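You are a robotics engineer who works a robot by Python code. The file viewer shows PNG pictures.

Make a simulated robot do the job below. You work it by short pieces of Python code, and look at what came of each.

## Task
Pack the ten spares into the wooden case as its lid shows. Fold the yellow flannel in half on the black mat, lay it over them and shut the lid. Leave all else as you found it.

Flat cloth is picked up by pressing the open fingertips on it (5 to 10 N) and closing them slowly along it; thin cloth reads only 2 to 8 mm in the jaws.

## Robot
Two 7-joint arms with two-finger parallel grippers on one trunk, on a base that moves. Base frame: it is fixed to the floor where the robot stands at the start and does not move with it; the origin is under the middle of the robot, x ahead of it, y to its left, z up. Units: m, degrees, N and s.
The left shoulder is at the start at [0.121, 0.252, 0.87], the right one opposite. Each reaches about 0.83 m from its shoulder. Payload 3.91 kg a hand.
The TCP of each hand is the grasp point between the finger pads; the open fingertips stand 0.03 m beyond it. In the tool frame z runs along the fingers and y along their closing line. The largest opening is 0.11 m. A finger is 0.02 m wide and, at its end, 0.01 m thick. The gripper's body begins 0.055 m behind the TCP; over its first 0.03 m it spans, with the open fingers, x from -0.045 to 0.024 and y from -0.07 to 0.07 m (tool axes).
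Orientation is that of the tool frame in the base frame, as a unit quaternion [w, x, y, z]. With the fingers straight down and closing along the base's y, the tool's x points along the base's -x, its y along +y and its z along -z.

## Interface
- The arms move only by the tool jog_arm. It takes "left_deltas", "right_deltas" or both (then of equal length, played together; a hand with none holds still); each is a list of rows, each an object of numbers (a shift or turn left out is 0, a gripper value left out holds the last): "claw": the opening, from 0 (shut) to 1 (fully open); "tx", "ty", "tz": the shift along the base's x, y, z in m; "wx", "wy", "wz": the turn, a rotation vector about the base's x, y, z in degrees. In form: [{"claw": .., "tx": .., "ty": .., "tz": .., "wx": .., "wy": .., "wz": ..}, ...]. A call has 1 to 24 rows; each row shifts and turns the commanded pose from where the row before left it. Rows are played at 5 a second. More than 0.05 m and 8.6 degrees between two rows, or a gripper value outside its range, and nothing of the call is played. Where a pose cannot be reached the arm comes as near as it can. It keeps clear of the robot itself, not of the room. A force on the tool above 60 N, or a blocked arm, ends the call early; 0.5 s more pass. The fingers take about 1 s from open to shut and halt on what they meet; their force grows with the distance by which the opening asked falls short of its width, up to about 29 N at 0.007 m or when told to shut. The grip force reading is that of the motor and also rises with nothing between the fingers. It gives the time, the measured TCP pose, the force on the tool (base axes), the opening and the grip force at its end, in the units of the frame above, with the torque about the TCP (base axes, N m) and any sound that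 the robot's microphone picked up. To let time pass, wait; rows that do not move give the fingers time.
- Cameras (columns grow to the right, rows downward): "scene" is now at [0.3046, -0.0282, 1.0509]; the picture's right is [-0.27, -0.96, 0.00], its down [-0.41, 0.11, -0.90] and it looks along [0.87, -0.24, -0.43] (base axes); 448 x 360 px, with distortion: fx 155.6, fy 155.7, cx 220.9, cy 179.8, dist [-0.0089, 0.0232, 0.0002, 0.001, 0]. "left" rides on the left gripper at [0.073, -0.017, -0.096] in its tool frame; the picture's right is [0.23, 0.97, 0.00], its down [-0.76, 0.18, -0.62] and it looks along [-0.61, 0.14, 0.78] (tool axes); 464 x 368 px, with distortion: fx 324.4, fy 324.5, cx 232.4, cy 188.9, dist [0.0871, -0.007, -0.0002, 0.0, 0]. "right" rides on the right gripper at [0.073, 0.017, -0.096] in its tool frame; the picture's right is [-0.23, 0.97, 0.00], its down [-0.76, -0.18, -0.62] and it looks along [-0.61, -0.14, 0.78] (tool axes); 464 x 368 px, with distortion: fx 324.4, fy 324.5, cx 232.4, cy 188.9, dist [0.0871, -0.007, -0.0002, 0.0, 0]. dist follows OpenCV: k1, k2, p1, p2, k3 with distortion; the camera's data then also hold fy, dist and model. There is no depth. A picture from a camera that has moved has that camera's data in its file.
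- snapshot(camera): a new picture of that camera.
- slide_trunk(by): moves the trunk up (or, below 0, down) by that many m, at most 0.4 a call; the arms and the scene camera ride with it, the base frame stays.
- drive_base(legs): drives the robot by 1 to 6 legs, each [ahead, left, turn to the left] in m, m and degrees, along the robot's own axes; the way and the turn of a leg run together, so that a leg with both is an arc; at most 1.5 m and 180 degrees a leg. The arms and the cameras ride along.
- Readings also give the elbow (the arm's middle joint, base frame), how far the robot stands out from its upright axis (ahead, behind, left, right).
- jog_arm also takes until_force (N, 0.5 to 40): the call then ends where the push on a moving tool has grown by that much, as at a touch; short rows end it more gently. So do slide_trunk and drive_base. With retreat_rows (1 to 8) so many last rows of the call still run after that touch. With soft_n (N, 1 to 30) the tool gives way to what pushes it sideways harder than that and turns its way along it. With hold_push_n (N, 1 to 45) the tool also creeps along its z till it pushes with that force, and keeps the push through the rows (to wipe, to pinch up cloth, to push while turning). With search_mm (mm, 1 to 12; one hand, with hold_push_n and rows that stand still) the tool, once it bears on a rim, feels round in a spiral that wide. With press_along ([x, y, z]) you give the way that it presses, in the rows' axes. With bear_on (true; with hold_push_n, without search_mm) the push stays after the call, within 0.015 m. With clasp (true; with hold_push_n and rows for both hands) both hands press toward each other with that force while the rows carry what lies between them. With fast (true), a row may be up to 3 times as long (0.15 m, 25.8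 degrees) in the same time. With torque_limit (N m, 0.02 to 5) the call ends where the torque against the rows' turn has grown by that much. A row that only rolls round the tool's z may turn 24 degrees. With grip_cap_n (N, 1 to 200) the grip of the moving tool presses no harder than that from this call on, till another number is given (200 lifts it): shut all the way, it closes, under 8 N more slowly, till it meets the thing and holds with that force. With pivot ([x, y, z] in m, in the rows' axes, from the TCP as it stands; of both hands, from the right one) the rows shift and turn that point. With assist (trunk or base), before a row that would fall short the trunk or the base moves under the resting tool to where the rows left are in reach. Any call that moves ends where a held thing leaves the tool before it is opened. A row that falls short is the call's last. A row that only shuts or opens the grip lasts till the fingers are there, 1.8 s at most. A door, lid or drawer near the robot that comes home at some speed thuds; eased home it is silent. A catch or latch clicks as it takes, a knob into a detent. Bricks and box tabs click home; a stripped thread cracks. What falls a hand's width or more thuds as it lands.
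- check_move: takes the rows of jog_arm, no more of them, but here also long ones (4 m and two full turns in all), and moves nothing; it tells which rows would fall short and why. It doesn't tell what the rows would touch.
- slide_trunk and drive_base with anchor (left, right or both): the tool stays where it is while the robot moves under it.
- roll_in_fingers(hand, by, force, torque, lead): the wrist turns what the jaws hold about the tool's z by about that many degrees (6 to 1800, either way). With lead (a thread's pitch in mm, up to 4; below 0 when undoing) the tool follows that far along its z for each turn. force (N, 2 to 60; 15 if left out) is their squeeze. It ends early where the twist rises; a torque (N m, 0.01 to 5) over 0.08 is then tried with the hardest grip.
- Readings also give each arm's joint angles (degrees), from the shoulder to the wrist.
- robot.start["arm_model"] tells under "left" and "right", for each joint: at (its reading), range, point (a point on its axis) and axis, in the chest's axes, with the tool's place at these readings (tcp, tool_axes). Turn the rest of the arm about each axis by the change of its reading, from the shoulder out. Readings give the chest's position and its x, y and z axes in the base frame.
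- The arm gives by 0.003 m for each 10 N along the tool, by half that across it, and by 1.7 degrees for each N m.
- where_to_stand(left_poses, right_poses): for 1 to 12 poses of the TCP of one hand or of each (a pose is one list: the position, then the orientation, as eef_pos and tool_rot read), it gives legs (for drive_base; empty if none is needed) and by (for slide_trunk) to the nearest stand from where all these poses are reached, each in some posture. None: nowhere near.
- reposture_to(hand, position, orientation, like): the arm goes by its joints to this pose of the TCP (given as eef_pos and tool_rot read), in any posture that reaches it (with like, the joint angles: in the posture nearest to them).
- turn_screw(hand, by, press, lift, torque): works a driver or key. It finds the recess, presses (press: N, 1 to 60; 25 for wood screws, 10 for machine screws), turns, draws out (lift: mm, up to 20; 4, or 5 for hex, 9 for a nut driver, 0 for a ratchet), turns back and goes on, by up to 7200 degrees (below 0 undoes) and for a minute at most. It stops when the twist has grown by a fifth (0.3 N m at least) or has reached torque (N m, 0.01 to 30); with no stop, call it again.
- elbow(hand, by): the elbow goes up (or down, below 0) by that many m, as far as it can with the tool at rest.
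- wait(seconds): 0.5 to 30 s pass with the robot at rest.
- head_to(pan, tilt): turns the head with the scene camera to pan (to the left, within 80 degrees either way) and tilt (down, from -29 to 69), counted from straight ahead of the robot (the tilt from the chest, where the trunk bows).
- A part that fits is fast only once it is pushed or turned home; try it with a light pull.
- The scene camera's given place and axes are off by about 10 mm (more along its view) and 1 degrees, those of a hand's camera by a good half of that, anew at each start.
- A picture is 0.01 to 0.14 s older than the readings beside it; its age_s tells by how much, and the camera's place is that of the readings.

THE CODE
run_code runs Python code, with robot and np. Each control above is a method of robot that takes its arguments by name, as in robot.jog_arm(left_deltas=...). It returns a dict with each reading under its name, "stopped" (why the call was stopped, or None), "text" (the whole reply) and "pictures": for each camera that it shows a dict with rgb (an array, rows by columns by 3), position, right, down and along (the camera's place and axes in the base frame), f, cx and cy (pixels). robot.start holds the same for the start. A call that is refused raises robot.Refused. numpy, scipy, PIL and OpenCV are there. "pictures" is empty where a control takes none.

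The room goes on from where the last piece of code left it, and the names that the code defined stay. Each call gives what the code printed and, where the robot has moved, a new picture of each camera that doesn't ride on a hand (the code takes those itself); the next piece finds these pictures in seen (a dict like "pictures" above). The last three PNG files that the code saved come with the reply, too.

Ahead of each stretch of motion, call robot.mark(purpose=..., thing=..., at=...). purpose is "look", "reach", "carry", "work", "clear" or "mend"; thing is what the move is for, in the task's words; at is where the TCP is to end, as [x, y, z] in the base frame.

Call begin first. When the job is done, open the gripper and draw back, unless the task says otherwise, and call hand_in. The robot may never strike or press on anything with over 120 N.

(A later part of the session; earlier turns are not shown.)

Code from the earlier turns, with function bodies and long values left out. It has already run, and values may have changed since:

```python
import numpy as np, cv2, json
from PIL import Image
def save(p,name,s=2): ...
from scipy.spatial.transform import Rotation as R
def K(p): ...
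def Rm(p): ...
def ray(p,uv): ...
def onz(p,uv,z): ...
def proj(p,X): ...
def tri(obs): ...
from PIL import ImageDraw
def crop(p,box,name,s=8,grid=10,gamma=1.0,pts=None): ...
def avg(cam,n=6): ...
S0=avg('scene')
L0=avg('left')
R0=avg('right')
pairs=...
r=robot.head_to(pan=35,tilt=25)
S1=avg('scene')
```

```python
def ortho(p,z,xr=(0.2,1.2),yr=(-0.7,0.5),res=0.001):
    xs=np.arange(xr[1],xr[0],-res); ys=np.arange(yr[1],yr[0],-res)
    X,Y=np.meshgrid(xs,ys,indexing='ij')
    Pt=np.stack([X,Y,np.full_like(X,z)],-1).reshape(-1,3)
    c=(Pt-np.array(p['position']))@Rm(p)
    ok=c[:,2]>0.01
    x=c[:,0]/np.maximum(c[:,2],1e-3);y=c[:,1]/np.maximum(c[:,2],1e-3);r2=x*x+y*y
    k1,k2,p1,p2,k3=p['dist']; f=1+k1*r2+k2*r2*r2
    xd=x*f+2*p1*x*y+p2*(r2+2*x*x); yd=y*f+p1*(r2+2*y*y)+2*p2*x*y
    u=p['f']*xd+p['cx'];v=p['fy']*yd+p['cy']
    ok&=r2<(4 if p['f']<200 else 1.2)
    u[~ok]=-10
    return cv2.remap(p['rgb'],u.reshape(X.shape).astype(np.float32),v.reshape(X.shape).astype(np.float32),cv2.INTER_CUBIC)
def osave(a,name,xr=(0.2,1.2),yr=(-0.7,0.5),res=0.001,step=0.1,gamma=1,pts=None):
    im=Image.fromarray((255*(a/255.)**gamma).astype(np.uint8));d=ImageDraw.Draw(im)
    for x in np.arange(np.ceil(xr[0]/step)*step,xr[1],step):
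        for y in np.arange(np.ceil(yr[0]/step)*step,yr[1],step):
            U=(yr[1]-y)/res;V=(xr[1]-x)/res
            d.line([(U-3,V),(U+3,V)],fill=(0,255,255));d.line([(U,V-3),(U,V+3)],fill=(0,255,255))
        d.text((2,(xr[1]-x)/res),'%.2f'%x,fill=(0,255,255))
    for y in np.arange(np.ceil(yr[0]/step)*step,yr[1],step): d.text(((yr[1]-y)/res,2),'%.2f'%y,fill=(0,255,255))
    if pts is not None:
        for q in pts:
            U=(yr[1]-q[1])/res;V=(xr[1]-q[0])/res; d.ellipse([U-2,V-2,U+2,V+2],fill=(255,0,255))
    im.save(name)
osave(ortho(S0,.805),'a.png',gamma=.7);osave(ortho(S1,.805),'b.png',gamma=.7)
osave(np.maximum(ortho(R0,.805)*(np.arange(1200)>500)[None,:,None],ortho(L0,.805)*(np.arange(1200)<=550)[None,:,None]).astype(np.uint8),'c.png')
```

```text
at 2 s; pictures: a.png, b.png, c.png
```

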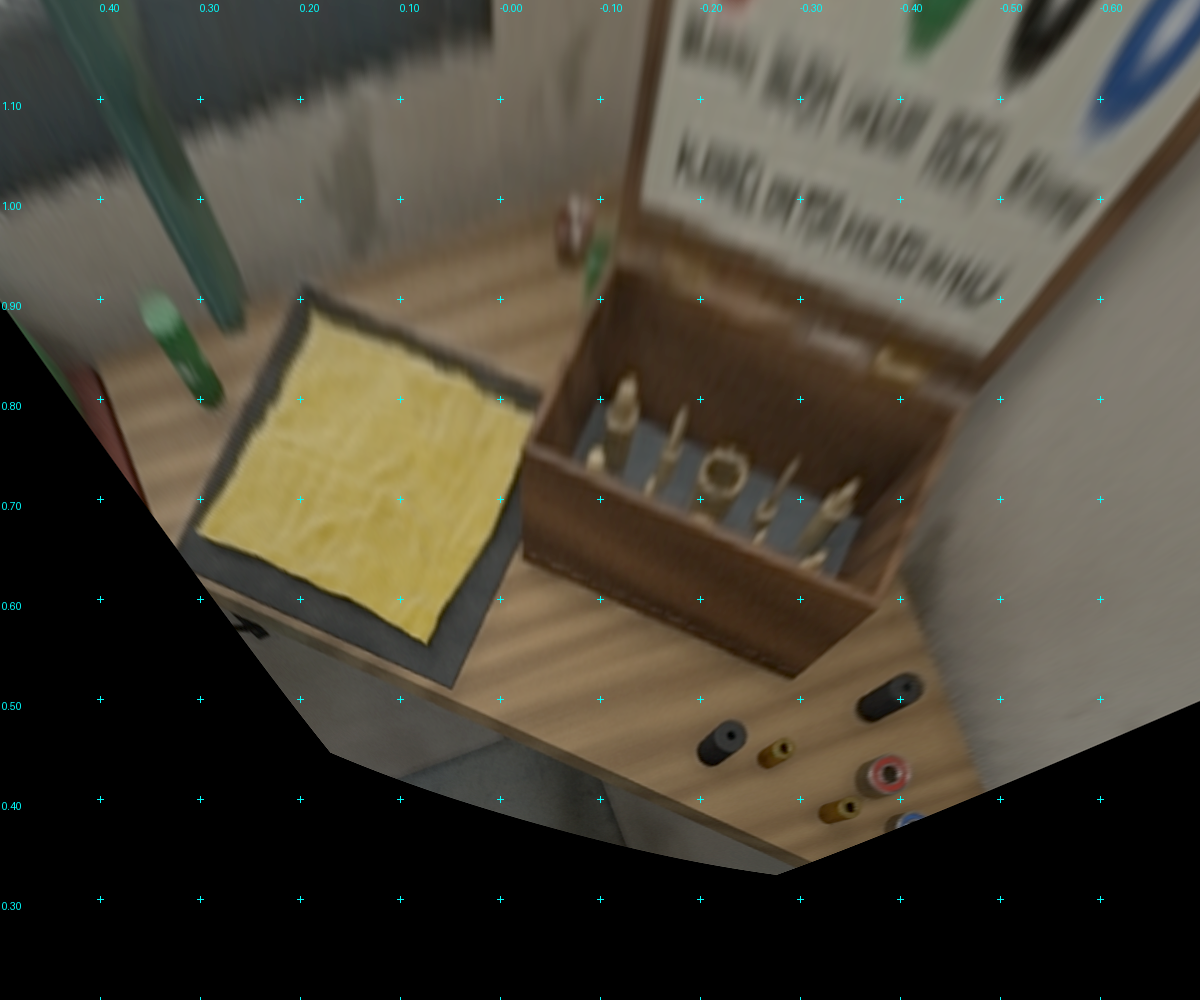

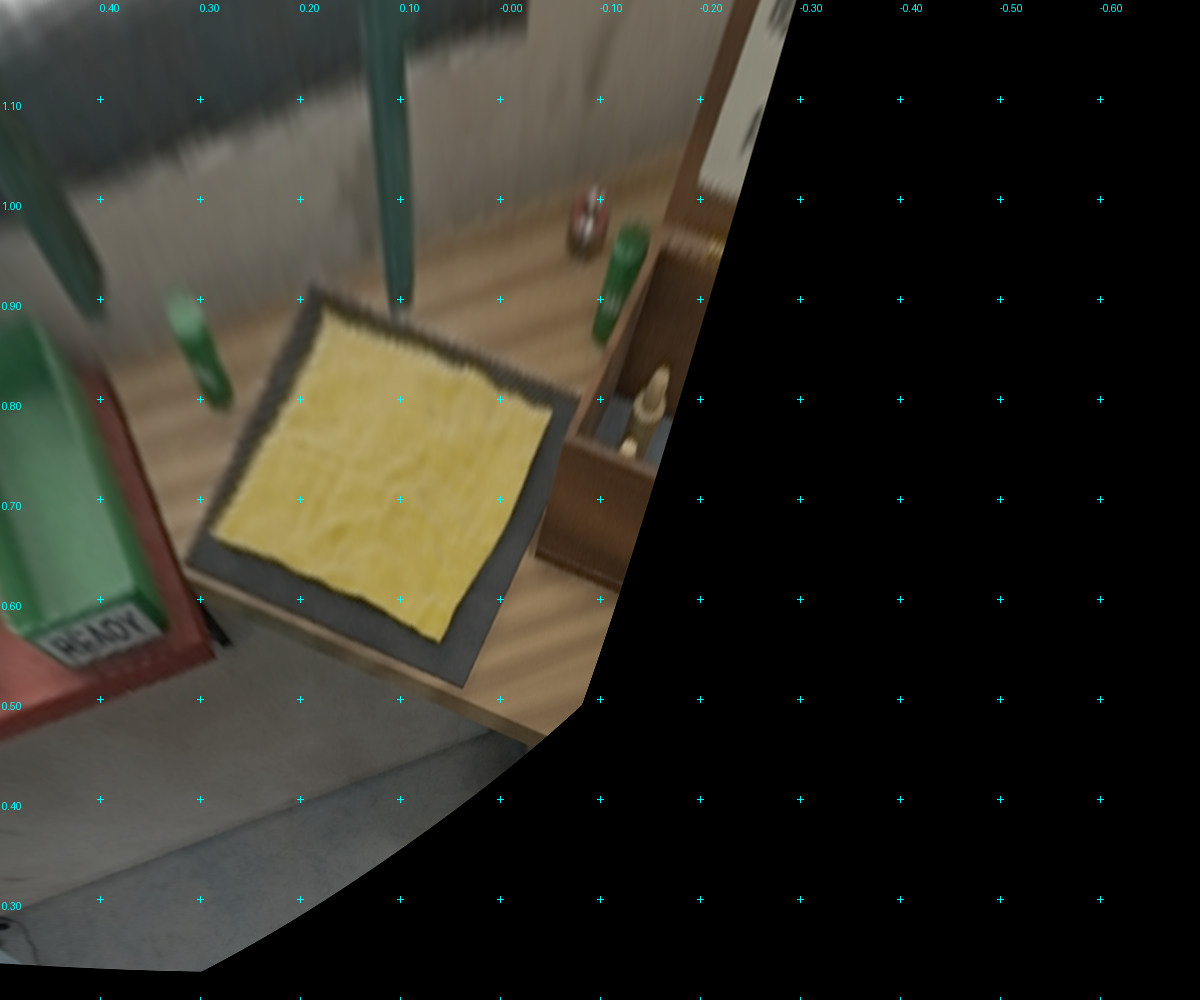

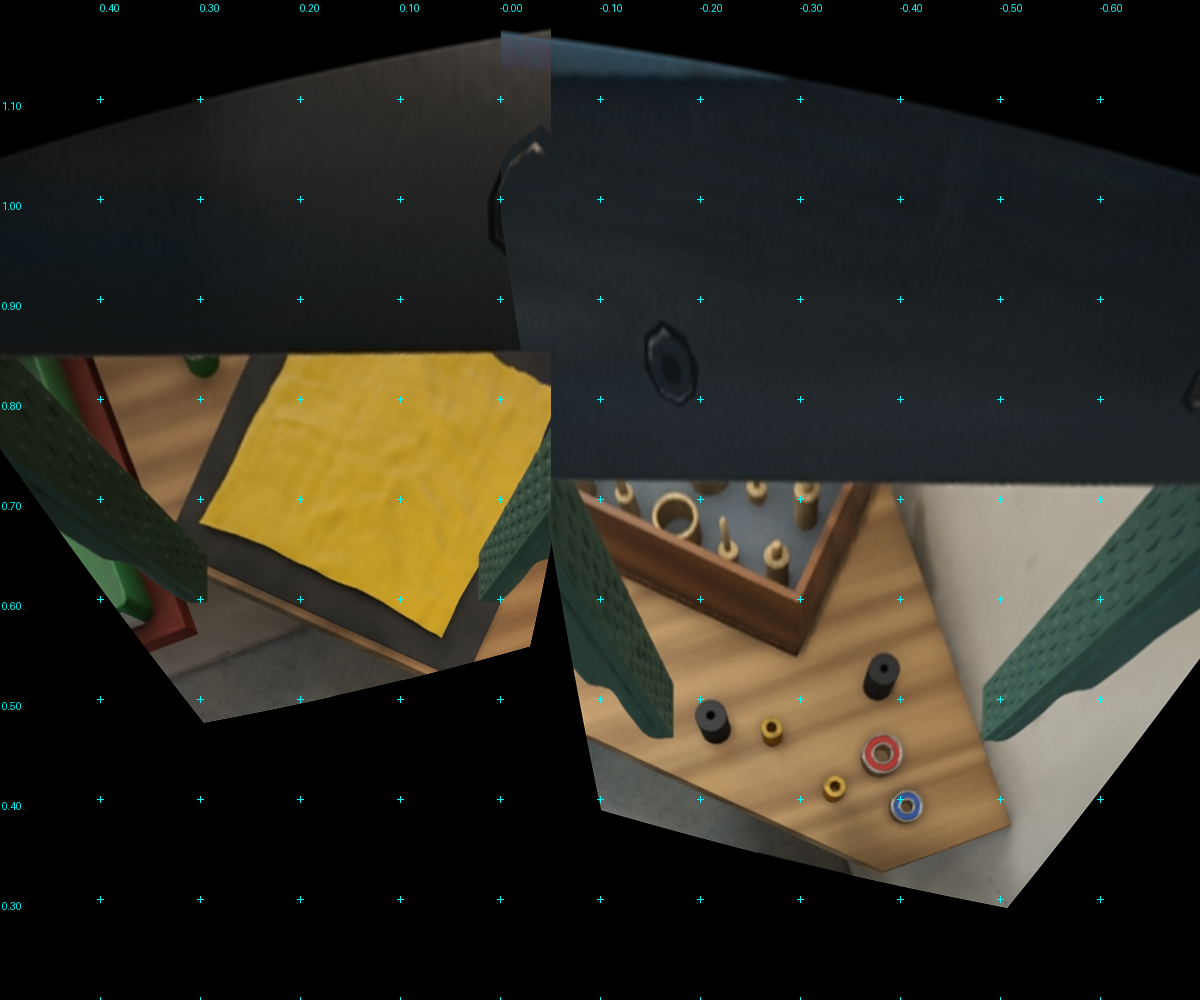

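```python
R_DOWN=np.diag([-1.,1,-1])
def Rt(yaw=0,tilt=0,roll=0):
    # yaw about z; tilt>0: fingers point forward (wrist leans back to the robot)
    return R.from_euler('z',yaw,degrees=True).as_matrix()@R.from_euler('x',roll,degrees=True).as_matrix()@R.from_euler('y',-tilt,degrees=True).as_matrix()@R_DOWN
def q_of(M):
    x,y,z,w=R.from_matrix(M).as_quat(); return [float(w),float(x),float(y),float(z)]
def M_of(q): return R.from_quat([q[1],q[2],q[3],q[0]]).as_matrix()
def pose(p,M): return [float(a) for a in p]+q_of(M)
print(Rt(0,20))
for t in (0,15,25):
    Lp=[pose(p,Rt(-23,t)) for p in [(0.96,-0.08,0.835),(0.82,0.295,0.84),(0.72,-0.09,0.86),(0.88,0.18,0.835),(0.67,0.28,0.835),(0.72,-0.09,0.98)]]
    Rp=[pose(p,Rt(-23,t)) for p in [(0.385,-0.405,0.835),(0.47,-0.21,0.84),(0.70,-0.15,0.86),(0.78,-0.04,0.835),(0.56,0.07,0.835),(0.6,-0.28,0.98)]]
    try: print(t,robot.where_to_stand(left_poses=Lp,right_poses=Rp)['text'])
    except Exception as e: print(e)
    try: print(t,'L',robot.where_to_stand(left_poses=Lp)['text'])
    except Exception as e: print(e)
    try: print(t,'R',robot.where_to_stand(right_poses=Rp)['text'])
    except Exception as e: print(e)
```

```text
[[-0.9397  0.      0.342 ]
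 [ 0.      1.      0.    ]
 [-0.342   0.     -0.9397]]
0 legs: None
by: None
0 L legs: [[0.3, -0.075, 0.0], [0.0, 0.0, -15.0]]
by: 0.1
0 R legs: [[0.15, 0.15, 0.0]]
by: 0.0
15 legs: None
by: None
15 L legs: [[0.225, 0.0, 0.0], [0.0, 0.0, -30.0]]
by: 0.0
15 R legs: [[0.15, 0.225, 0.0]]
by: 0.0
25 legs: None
by: None
25 L legs: [[0.225, -0.15, 0.0], [0.0, 0.0, -15.0]]
by: 0.1
25 R legs: [[0.075, 0.15, 0.0]]
by: 0.0
at 2 s; pictures: scene
```

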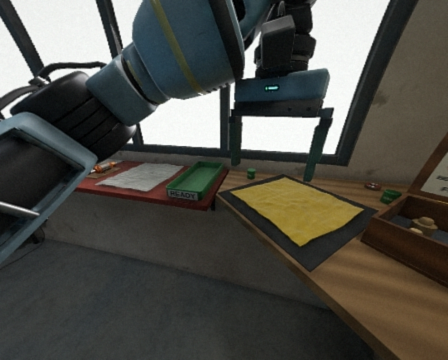

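```python
def brief(r,h=None):
    print('t',r['clock'],'stopped',r['stopped'],'base',r['robot x, y, heading'],'chest',r['chest position'], r.get('sound') or '')
    for s in ([h] if h else ['left','right']):
        print(' ',s,r[s+'_eef_pos'],r[s+'_tool_rot'],'F',r[s+'_force'],'T',r[s+'_torque'],'open',r[s+'_opening'],r[s+'_grasp_force'],'\n    q',r[s+'_joint angles'],'elb',r[s+'_elbow'])
    std=set(robot.start.keys())
    for k in r:
        if k not in std: print('  extra',k,r[k])
robot.mark(purpose='reach',thing='the spares and the wooden case',at=[0.58,0.2,1.2])
r=robot.drive_base(legs=[[0.03,0.14,-10]]); brief(r)
r=robot.slide_trunk(by=0.22); print(r['text'])
r=robot.head_to(pan=-12,tilt=42); brief(r)
S2=avg('scene'); crop(S2,(0,0,448,360),'a.png',3,20,gamma=.7)
L1=avg('left');R1=avg('right');save(L1,'b.png');save(R1,'c.png'); st1=r
```

```text
t 3.7 stopped None base [0.0423, 0.1352, -10.2] chest [0.1452, 0.118, 0.8836] 
  left [0.5989, 0.1824, 0.9893] [0.002, 0.087, 0.996, -0.002] F [0.2, 0.4, -0.3] T [-0.05, 0.02, 0.01] open 0.1102 0.0 
    q [163.8, 25.5, -81.5, 78.8, 115.4, -115.2, 61.3] elb [0.4861, 0.432, 1.0349]
  right [0.3378, -0.227, 1.0579] [0.003, 0.092, 0.996, -0.001] F [0.0, -0.2, -0.3] T [0.03, -0.01, 0.0] open 0.1102 0.1 
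    q [46.2, 135.0, 40.5, 102.6, 147.8, -109.5, 40.2] elb [0.085, -0.352, 1.1199]
clock: 7.0
left_eef_pos: [0.5988, 0.1829, 1.208]
left_tool_rot: [0.001, 0.088, 0.996, -0.003]
left_force: [-0.1, -0.4, -0.5]
left_torque: [0.06, -0.01, 0.0]
left_opening: 0.1102
left_grasp_force: 0.0
left_joint angles: [150.7, 20.4, -84.4, 65.7, 111.1, -115.1, 51.5]
left_elbow: [0.4439, 0.4101, 1.2559]
right_eef_pos: [0.3378, -0.2273, 1.2771]
right_tool_rot: [0.002, 0.091, 0.996, -0.001]
right_force: [-0.2, 0.2, 0.2]
right_torque: [-0.03, -0.03, 0.0]
right_opening: 0.1102
right_grasp_force: 0.1
right_joint angles: [28.4, 140.2, 37.4, 95.9, 146.3, -106.1, 33.8]
right_elbow: [0.0659, -0.326, 1.3569]
trunk travel left (down, up): [-0.356, 0.158]
robot x, y, heading: [0.0425, 0.1355, -10.2]
stands out: [0.6, 0.3, 0.41, 0.53]
chest position: [0.0954, 0.1267, 1.1011]
chest axes: [[0.8494, -0.1501, -0.506], [0.174, 0.9847, 0.0001], [0.4982, -0.0881, 0.8625]]
head pan, tilt: [34.9, 25.1]
t 8.5 stopped None base [0.0424, 0.1355, -10.2] chest [0.0954, 0.1268, 1.1011] 
  left [0.5987, 0.1829, 1.2088] [0.002, 0.087, 0.996, -0.003] F [0.0, -0.2, -0.5] T [0.04, -0.01, 0.0] open 0.1102 0.0 
    q [150.7, 20.4, -84.4, 65.6, 111.1, -115.2, 51.5] elb [0.4439, 0.4101, 1.2559]
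  right [0.3377, -0.2271, 1.2774] [0.003, 0.091, 0.996, -0.001] F [-0.1, 0.0, 0.0] T [0.0, -0.01, 0.0] open 0.1102 0.1 
    q [28.4, 140.2, 37.4, 95.9, 146.3, -106.1, 33.8] elb [0.0659, -0.326, 1.3569]
at 9 s; pictures: scene, a.png, b.png, c.png
```

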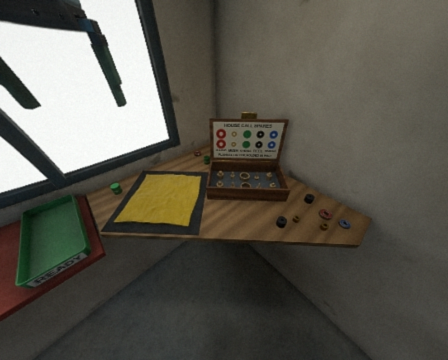

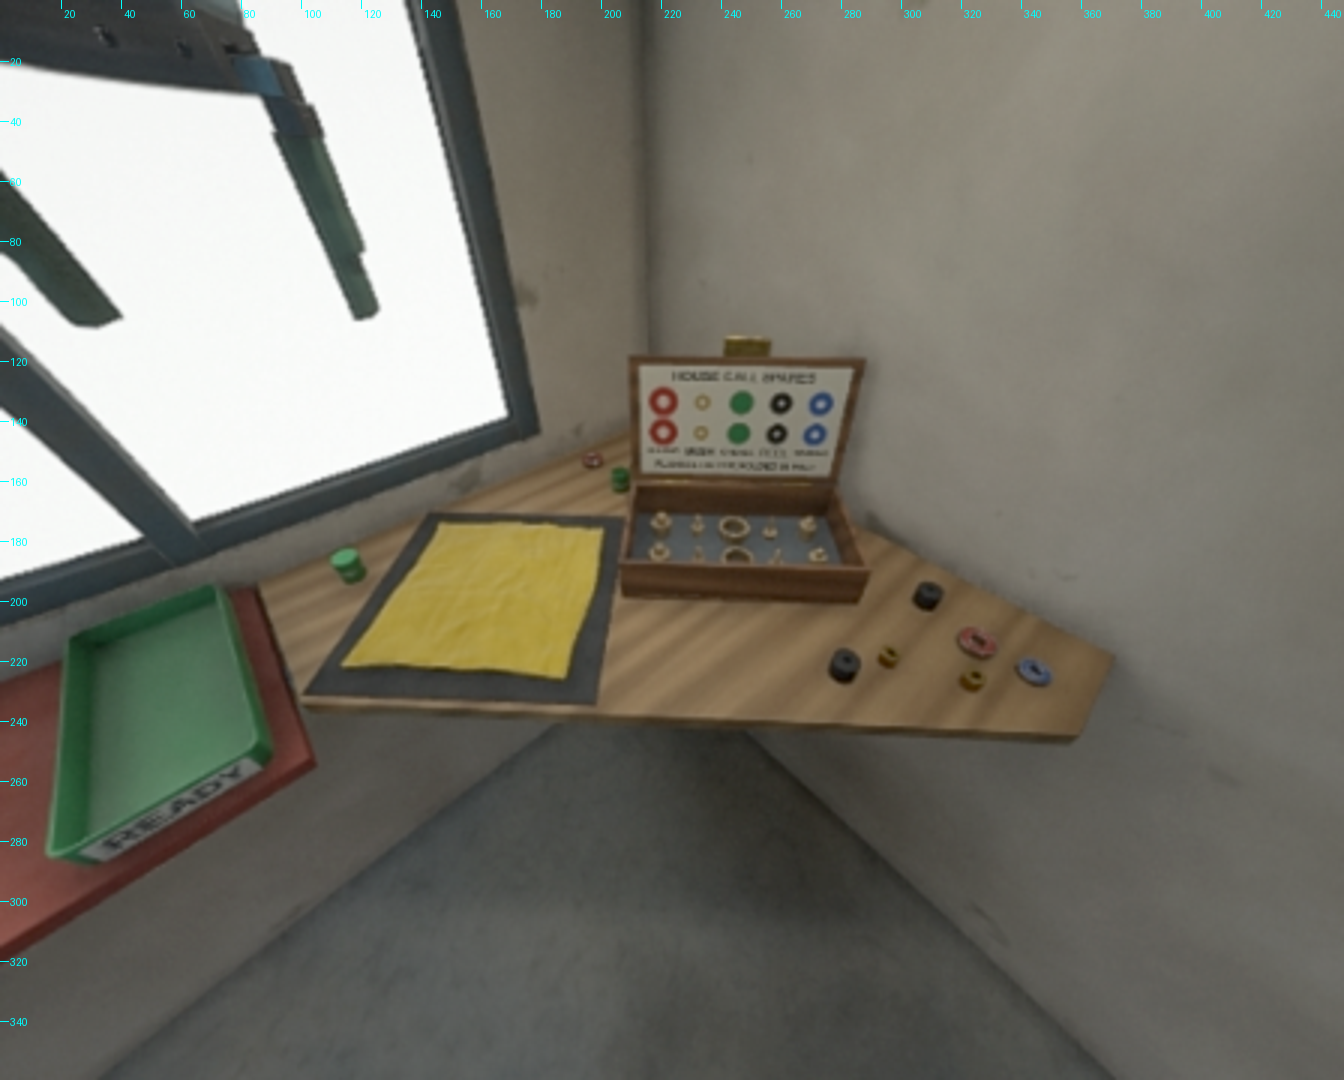

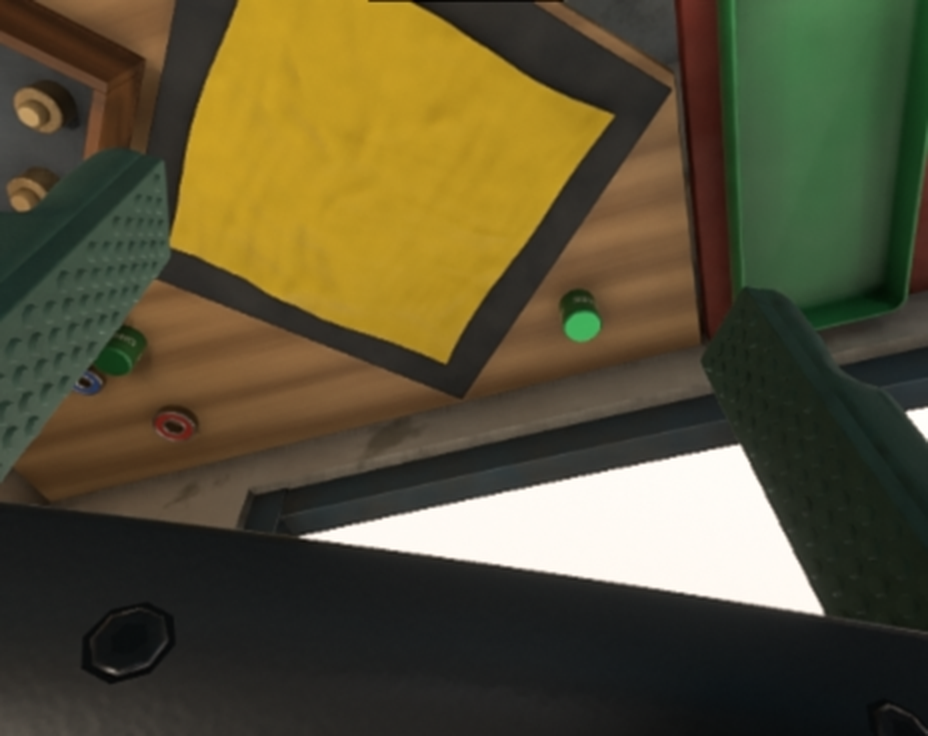

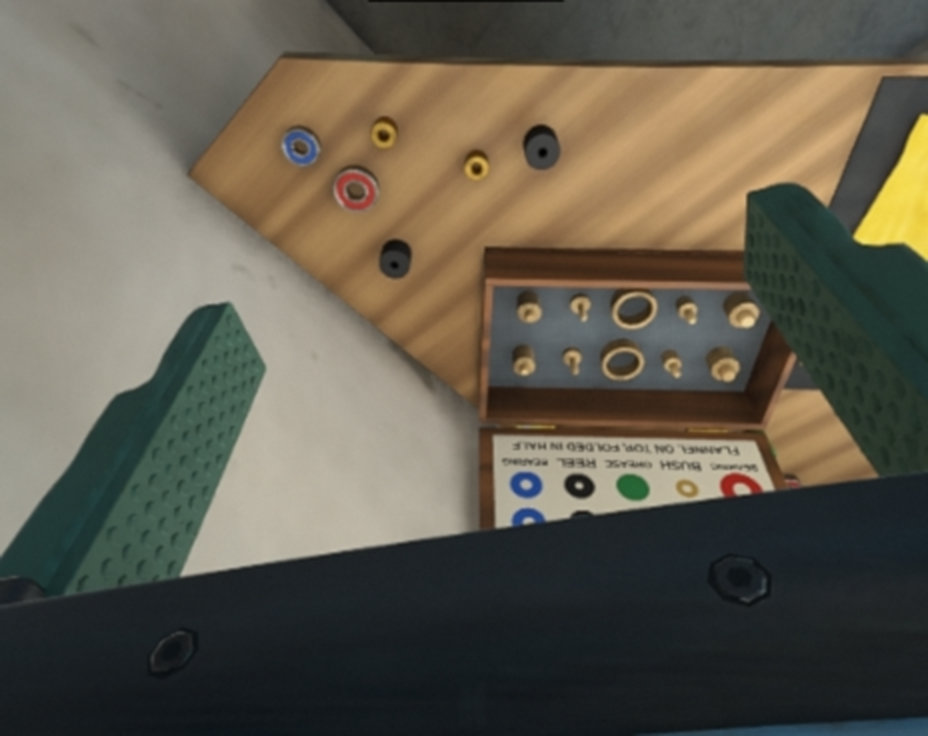

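```python
crop(R1,(225,110,415,270),'a.png',7,10)
crop(L1,(0,10,250,260),'b.png',5,10)
crop(S2,(185,100,305,210),'c.png',10,10,gamma=.7)
print(onz(L1,[(43.5,190.5),(61,178),(87.5,212),(291,162.5)],0.812))
```

```text
[[ 0.9428 -0.1634  0.812 ]
 [ 0.9104 -0.1233  0.812 ]
 [ 0.995  -0.0944  0.812 ]
 [ 0.8493  0.2994  0.812 ]]
at 9 s; pictures: a.png, b.png, c.png
```

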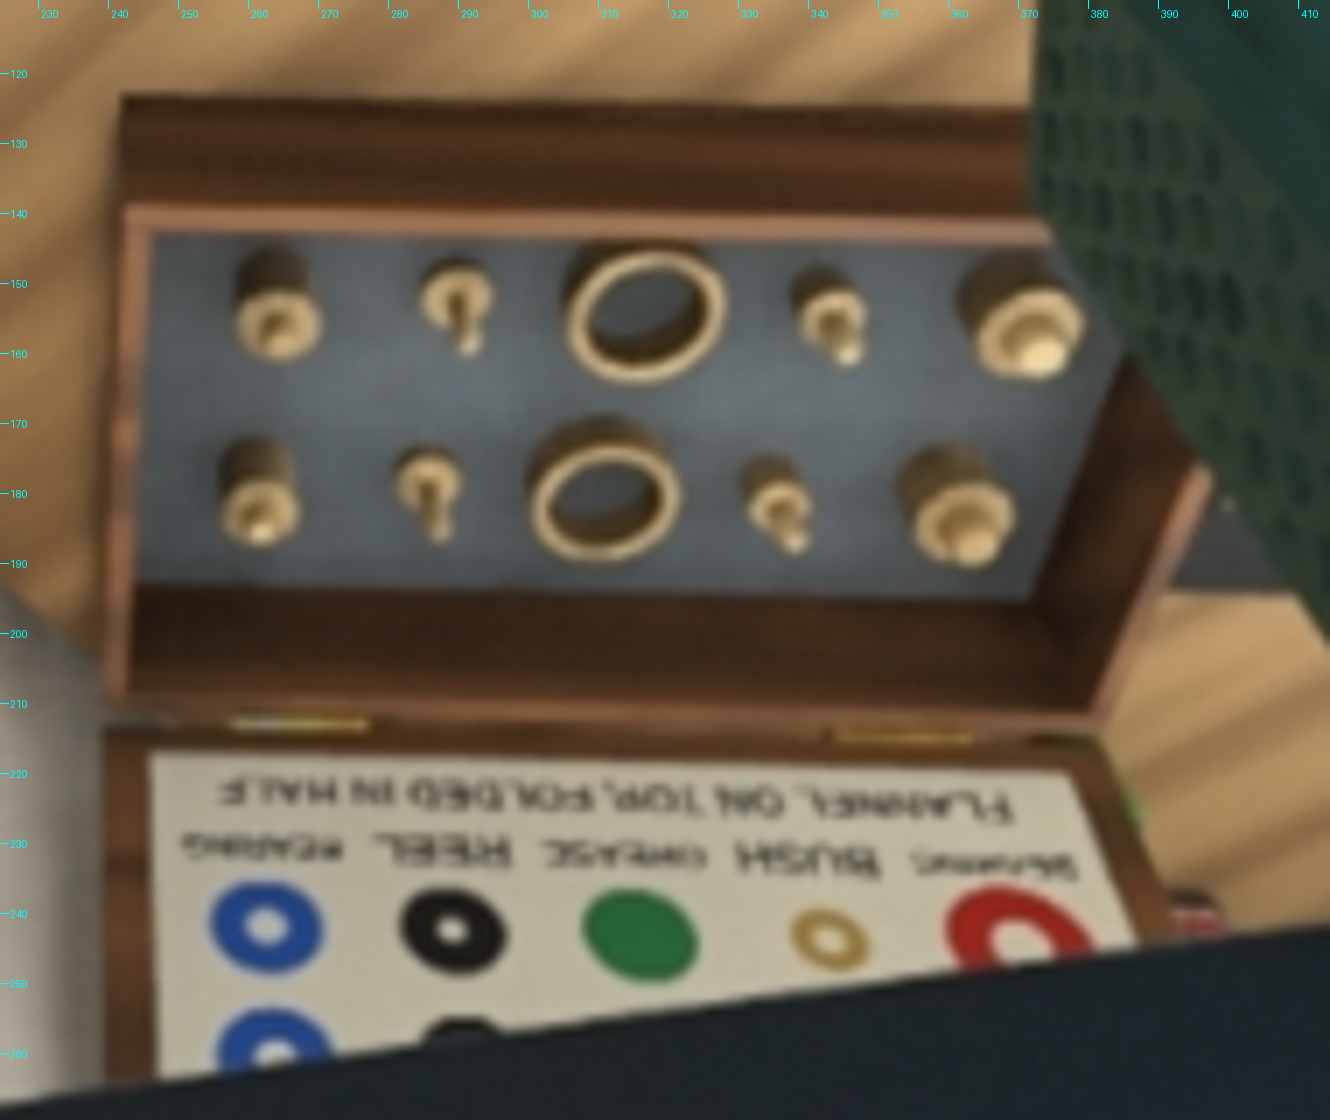

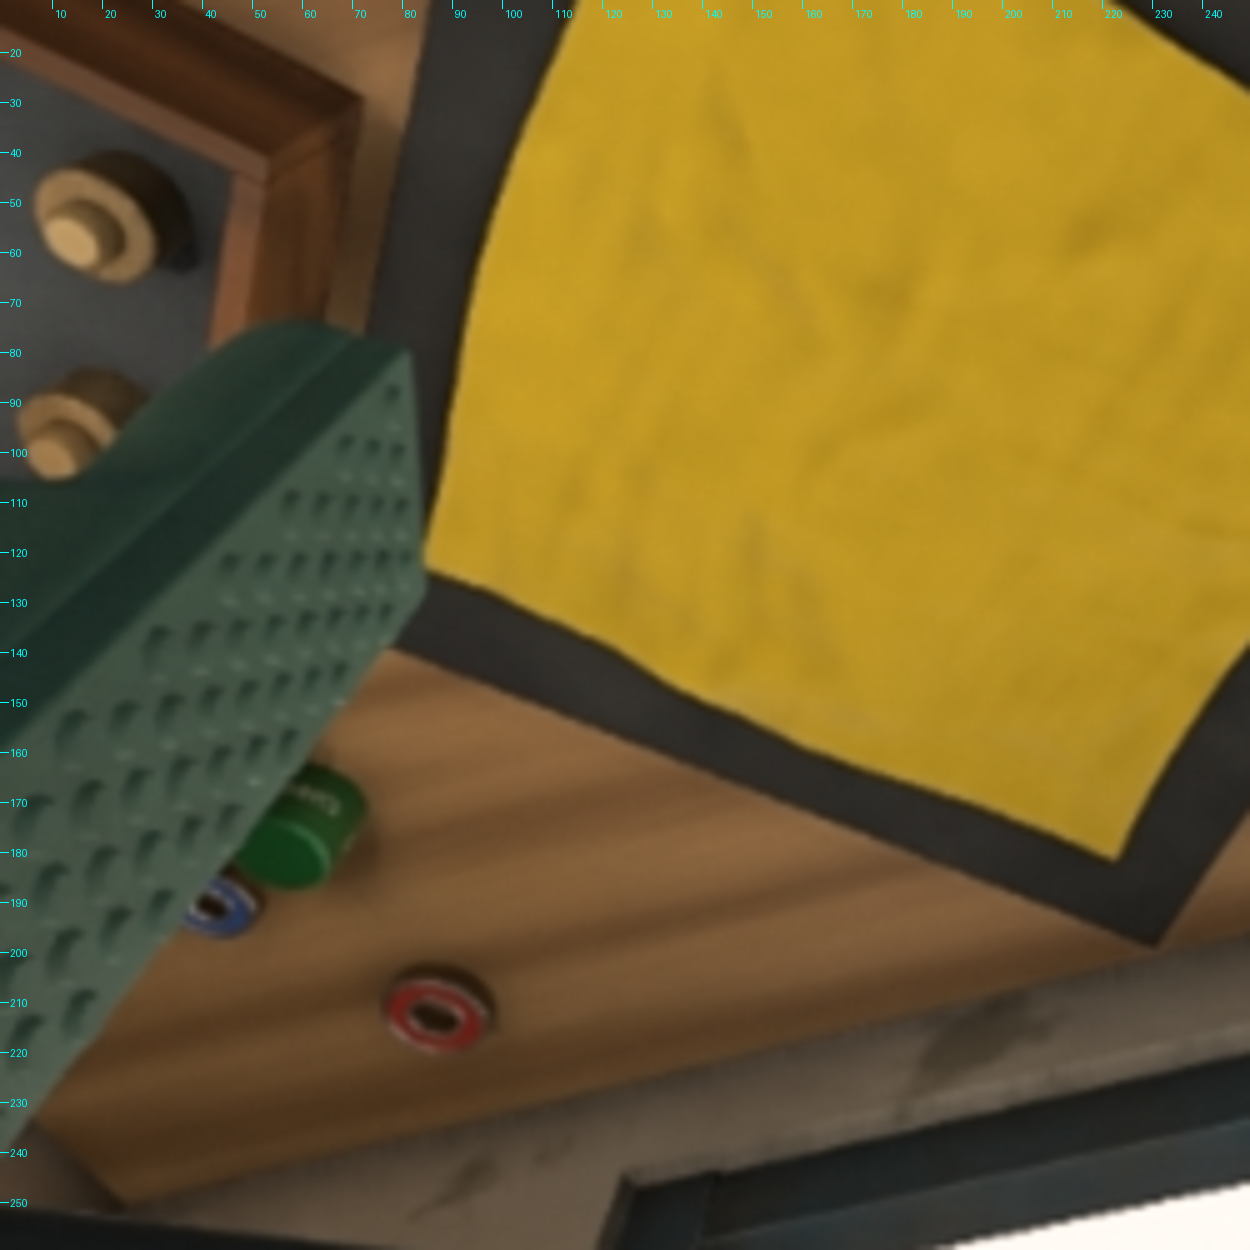

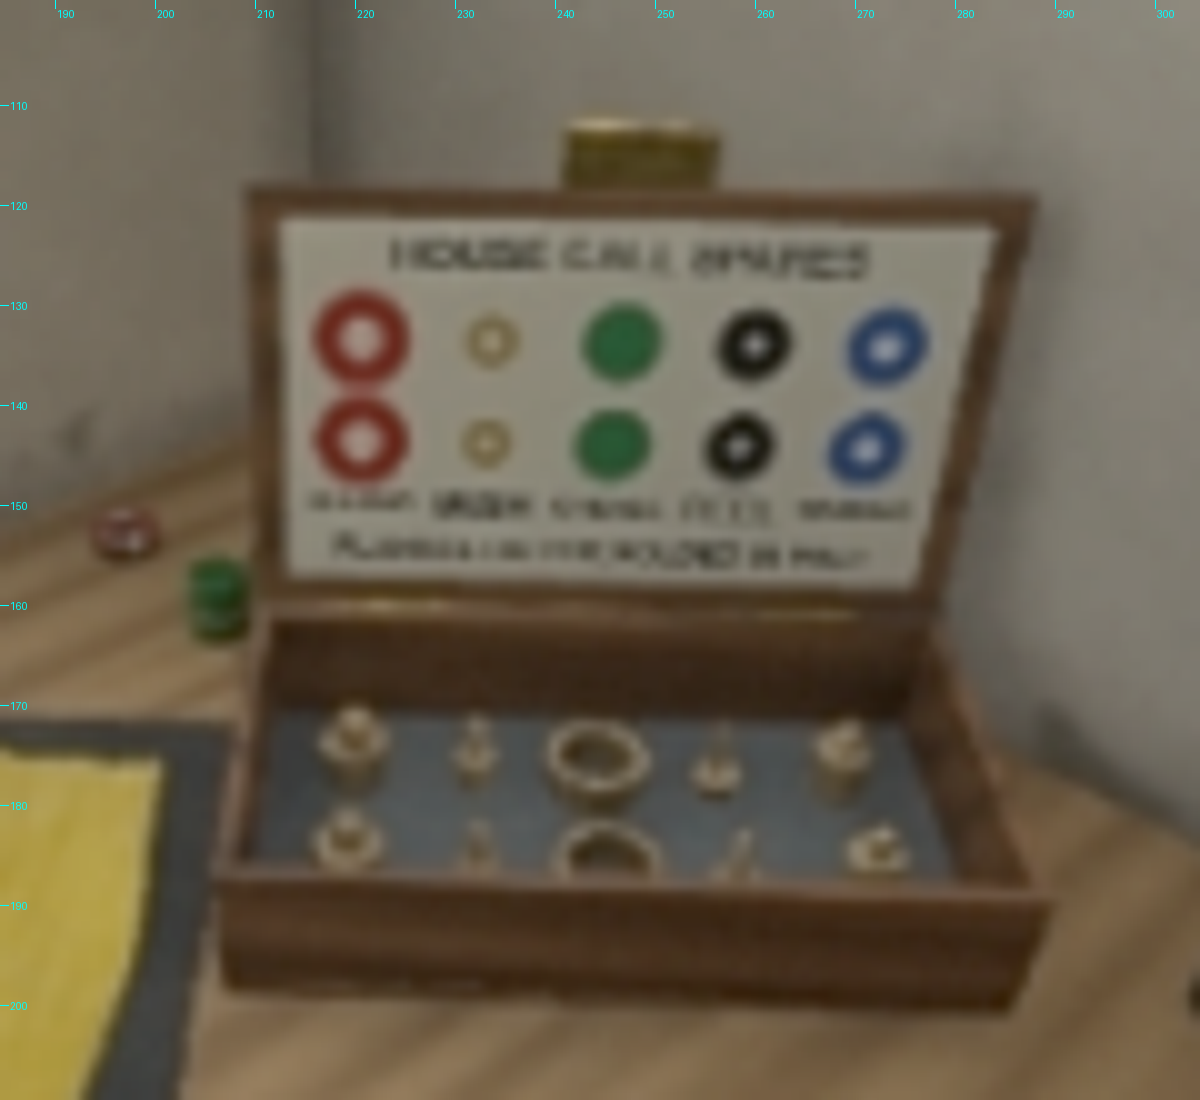

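```python
crop(R1,(85,15,295,150),'a.png',6,10)
crop(S2,(265,185,380,255),'b.png',10,10,gamma=.7)
crop(S2,(80,160,215,265),'c.png',10,10,gamma=.7)
```

```text
at 9 s; pictures: a.png, b.png, c.png
```

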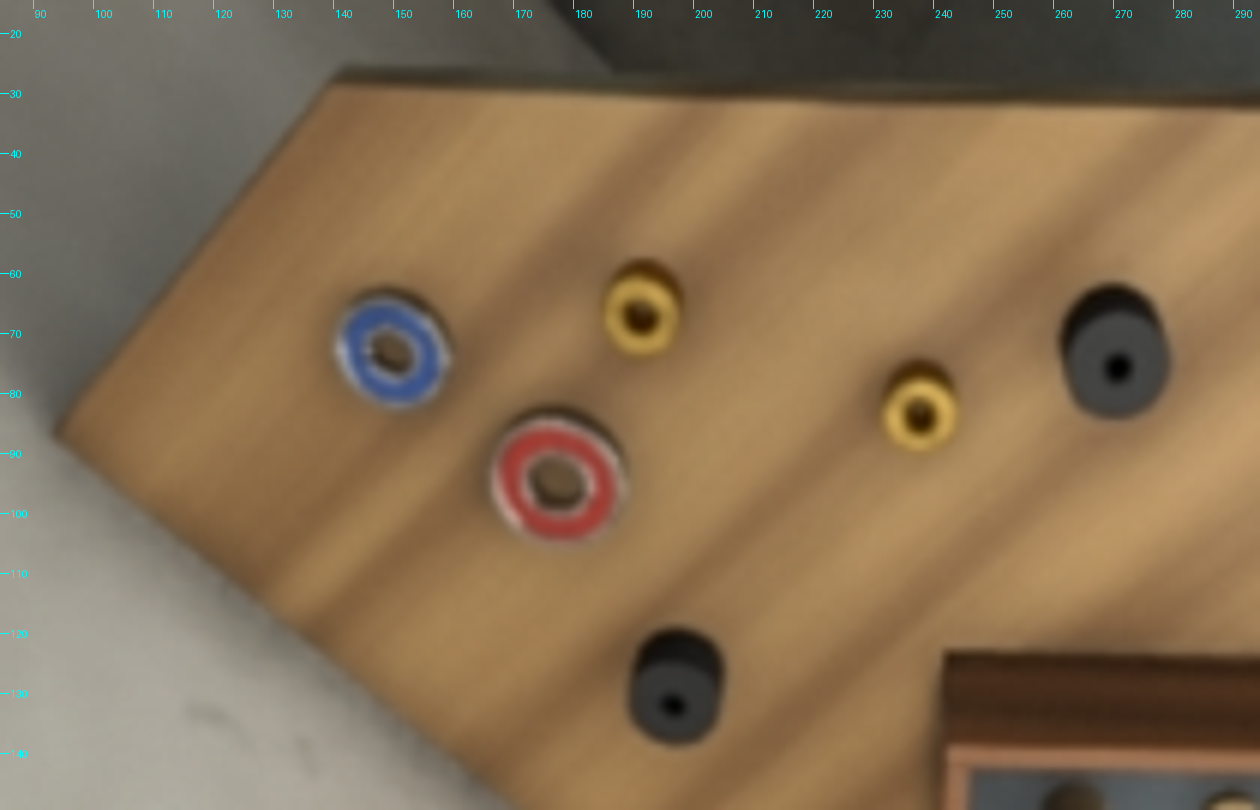

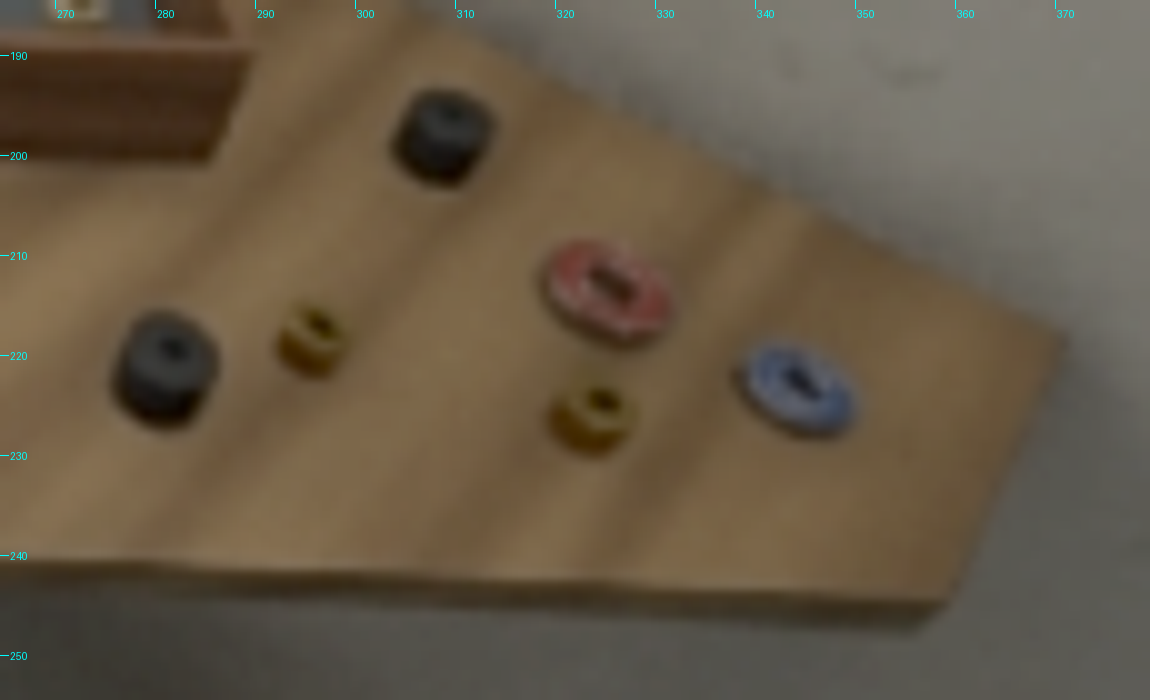

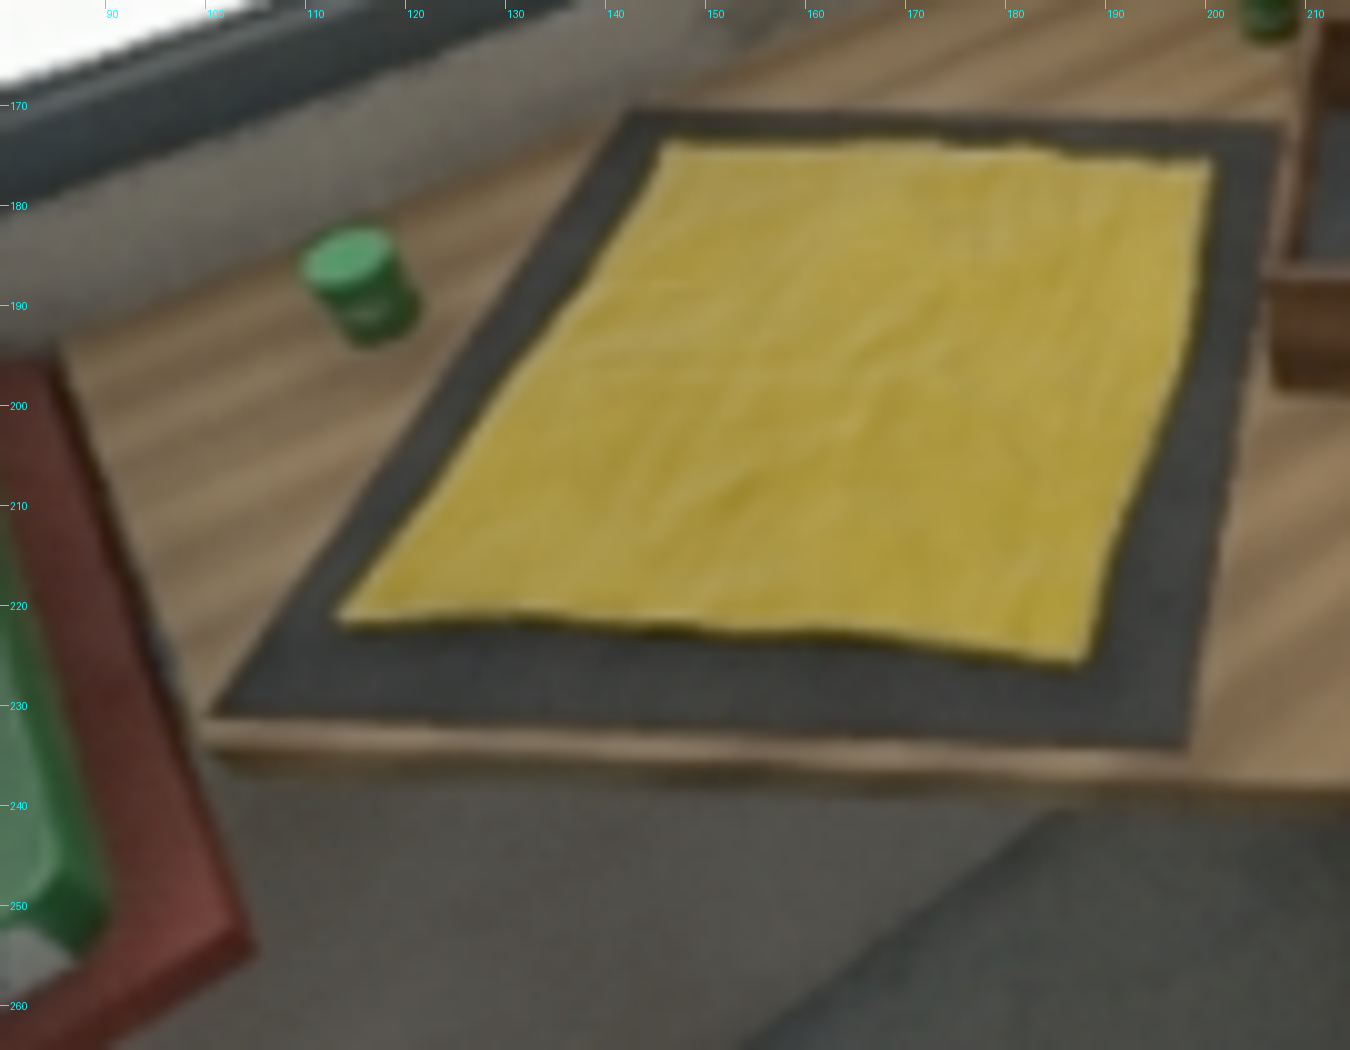

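```python
crop(L1,(200,0,400,210),'a.png',6,10)
crop(R1,(400,20,464,130),'b.png',8,10)
crop(R0,(40,0,230,150),'c.png',6,10)
```

```text
at 9 s; pictures: a.png, b.png, c.png
```

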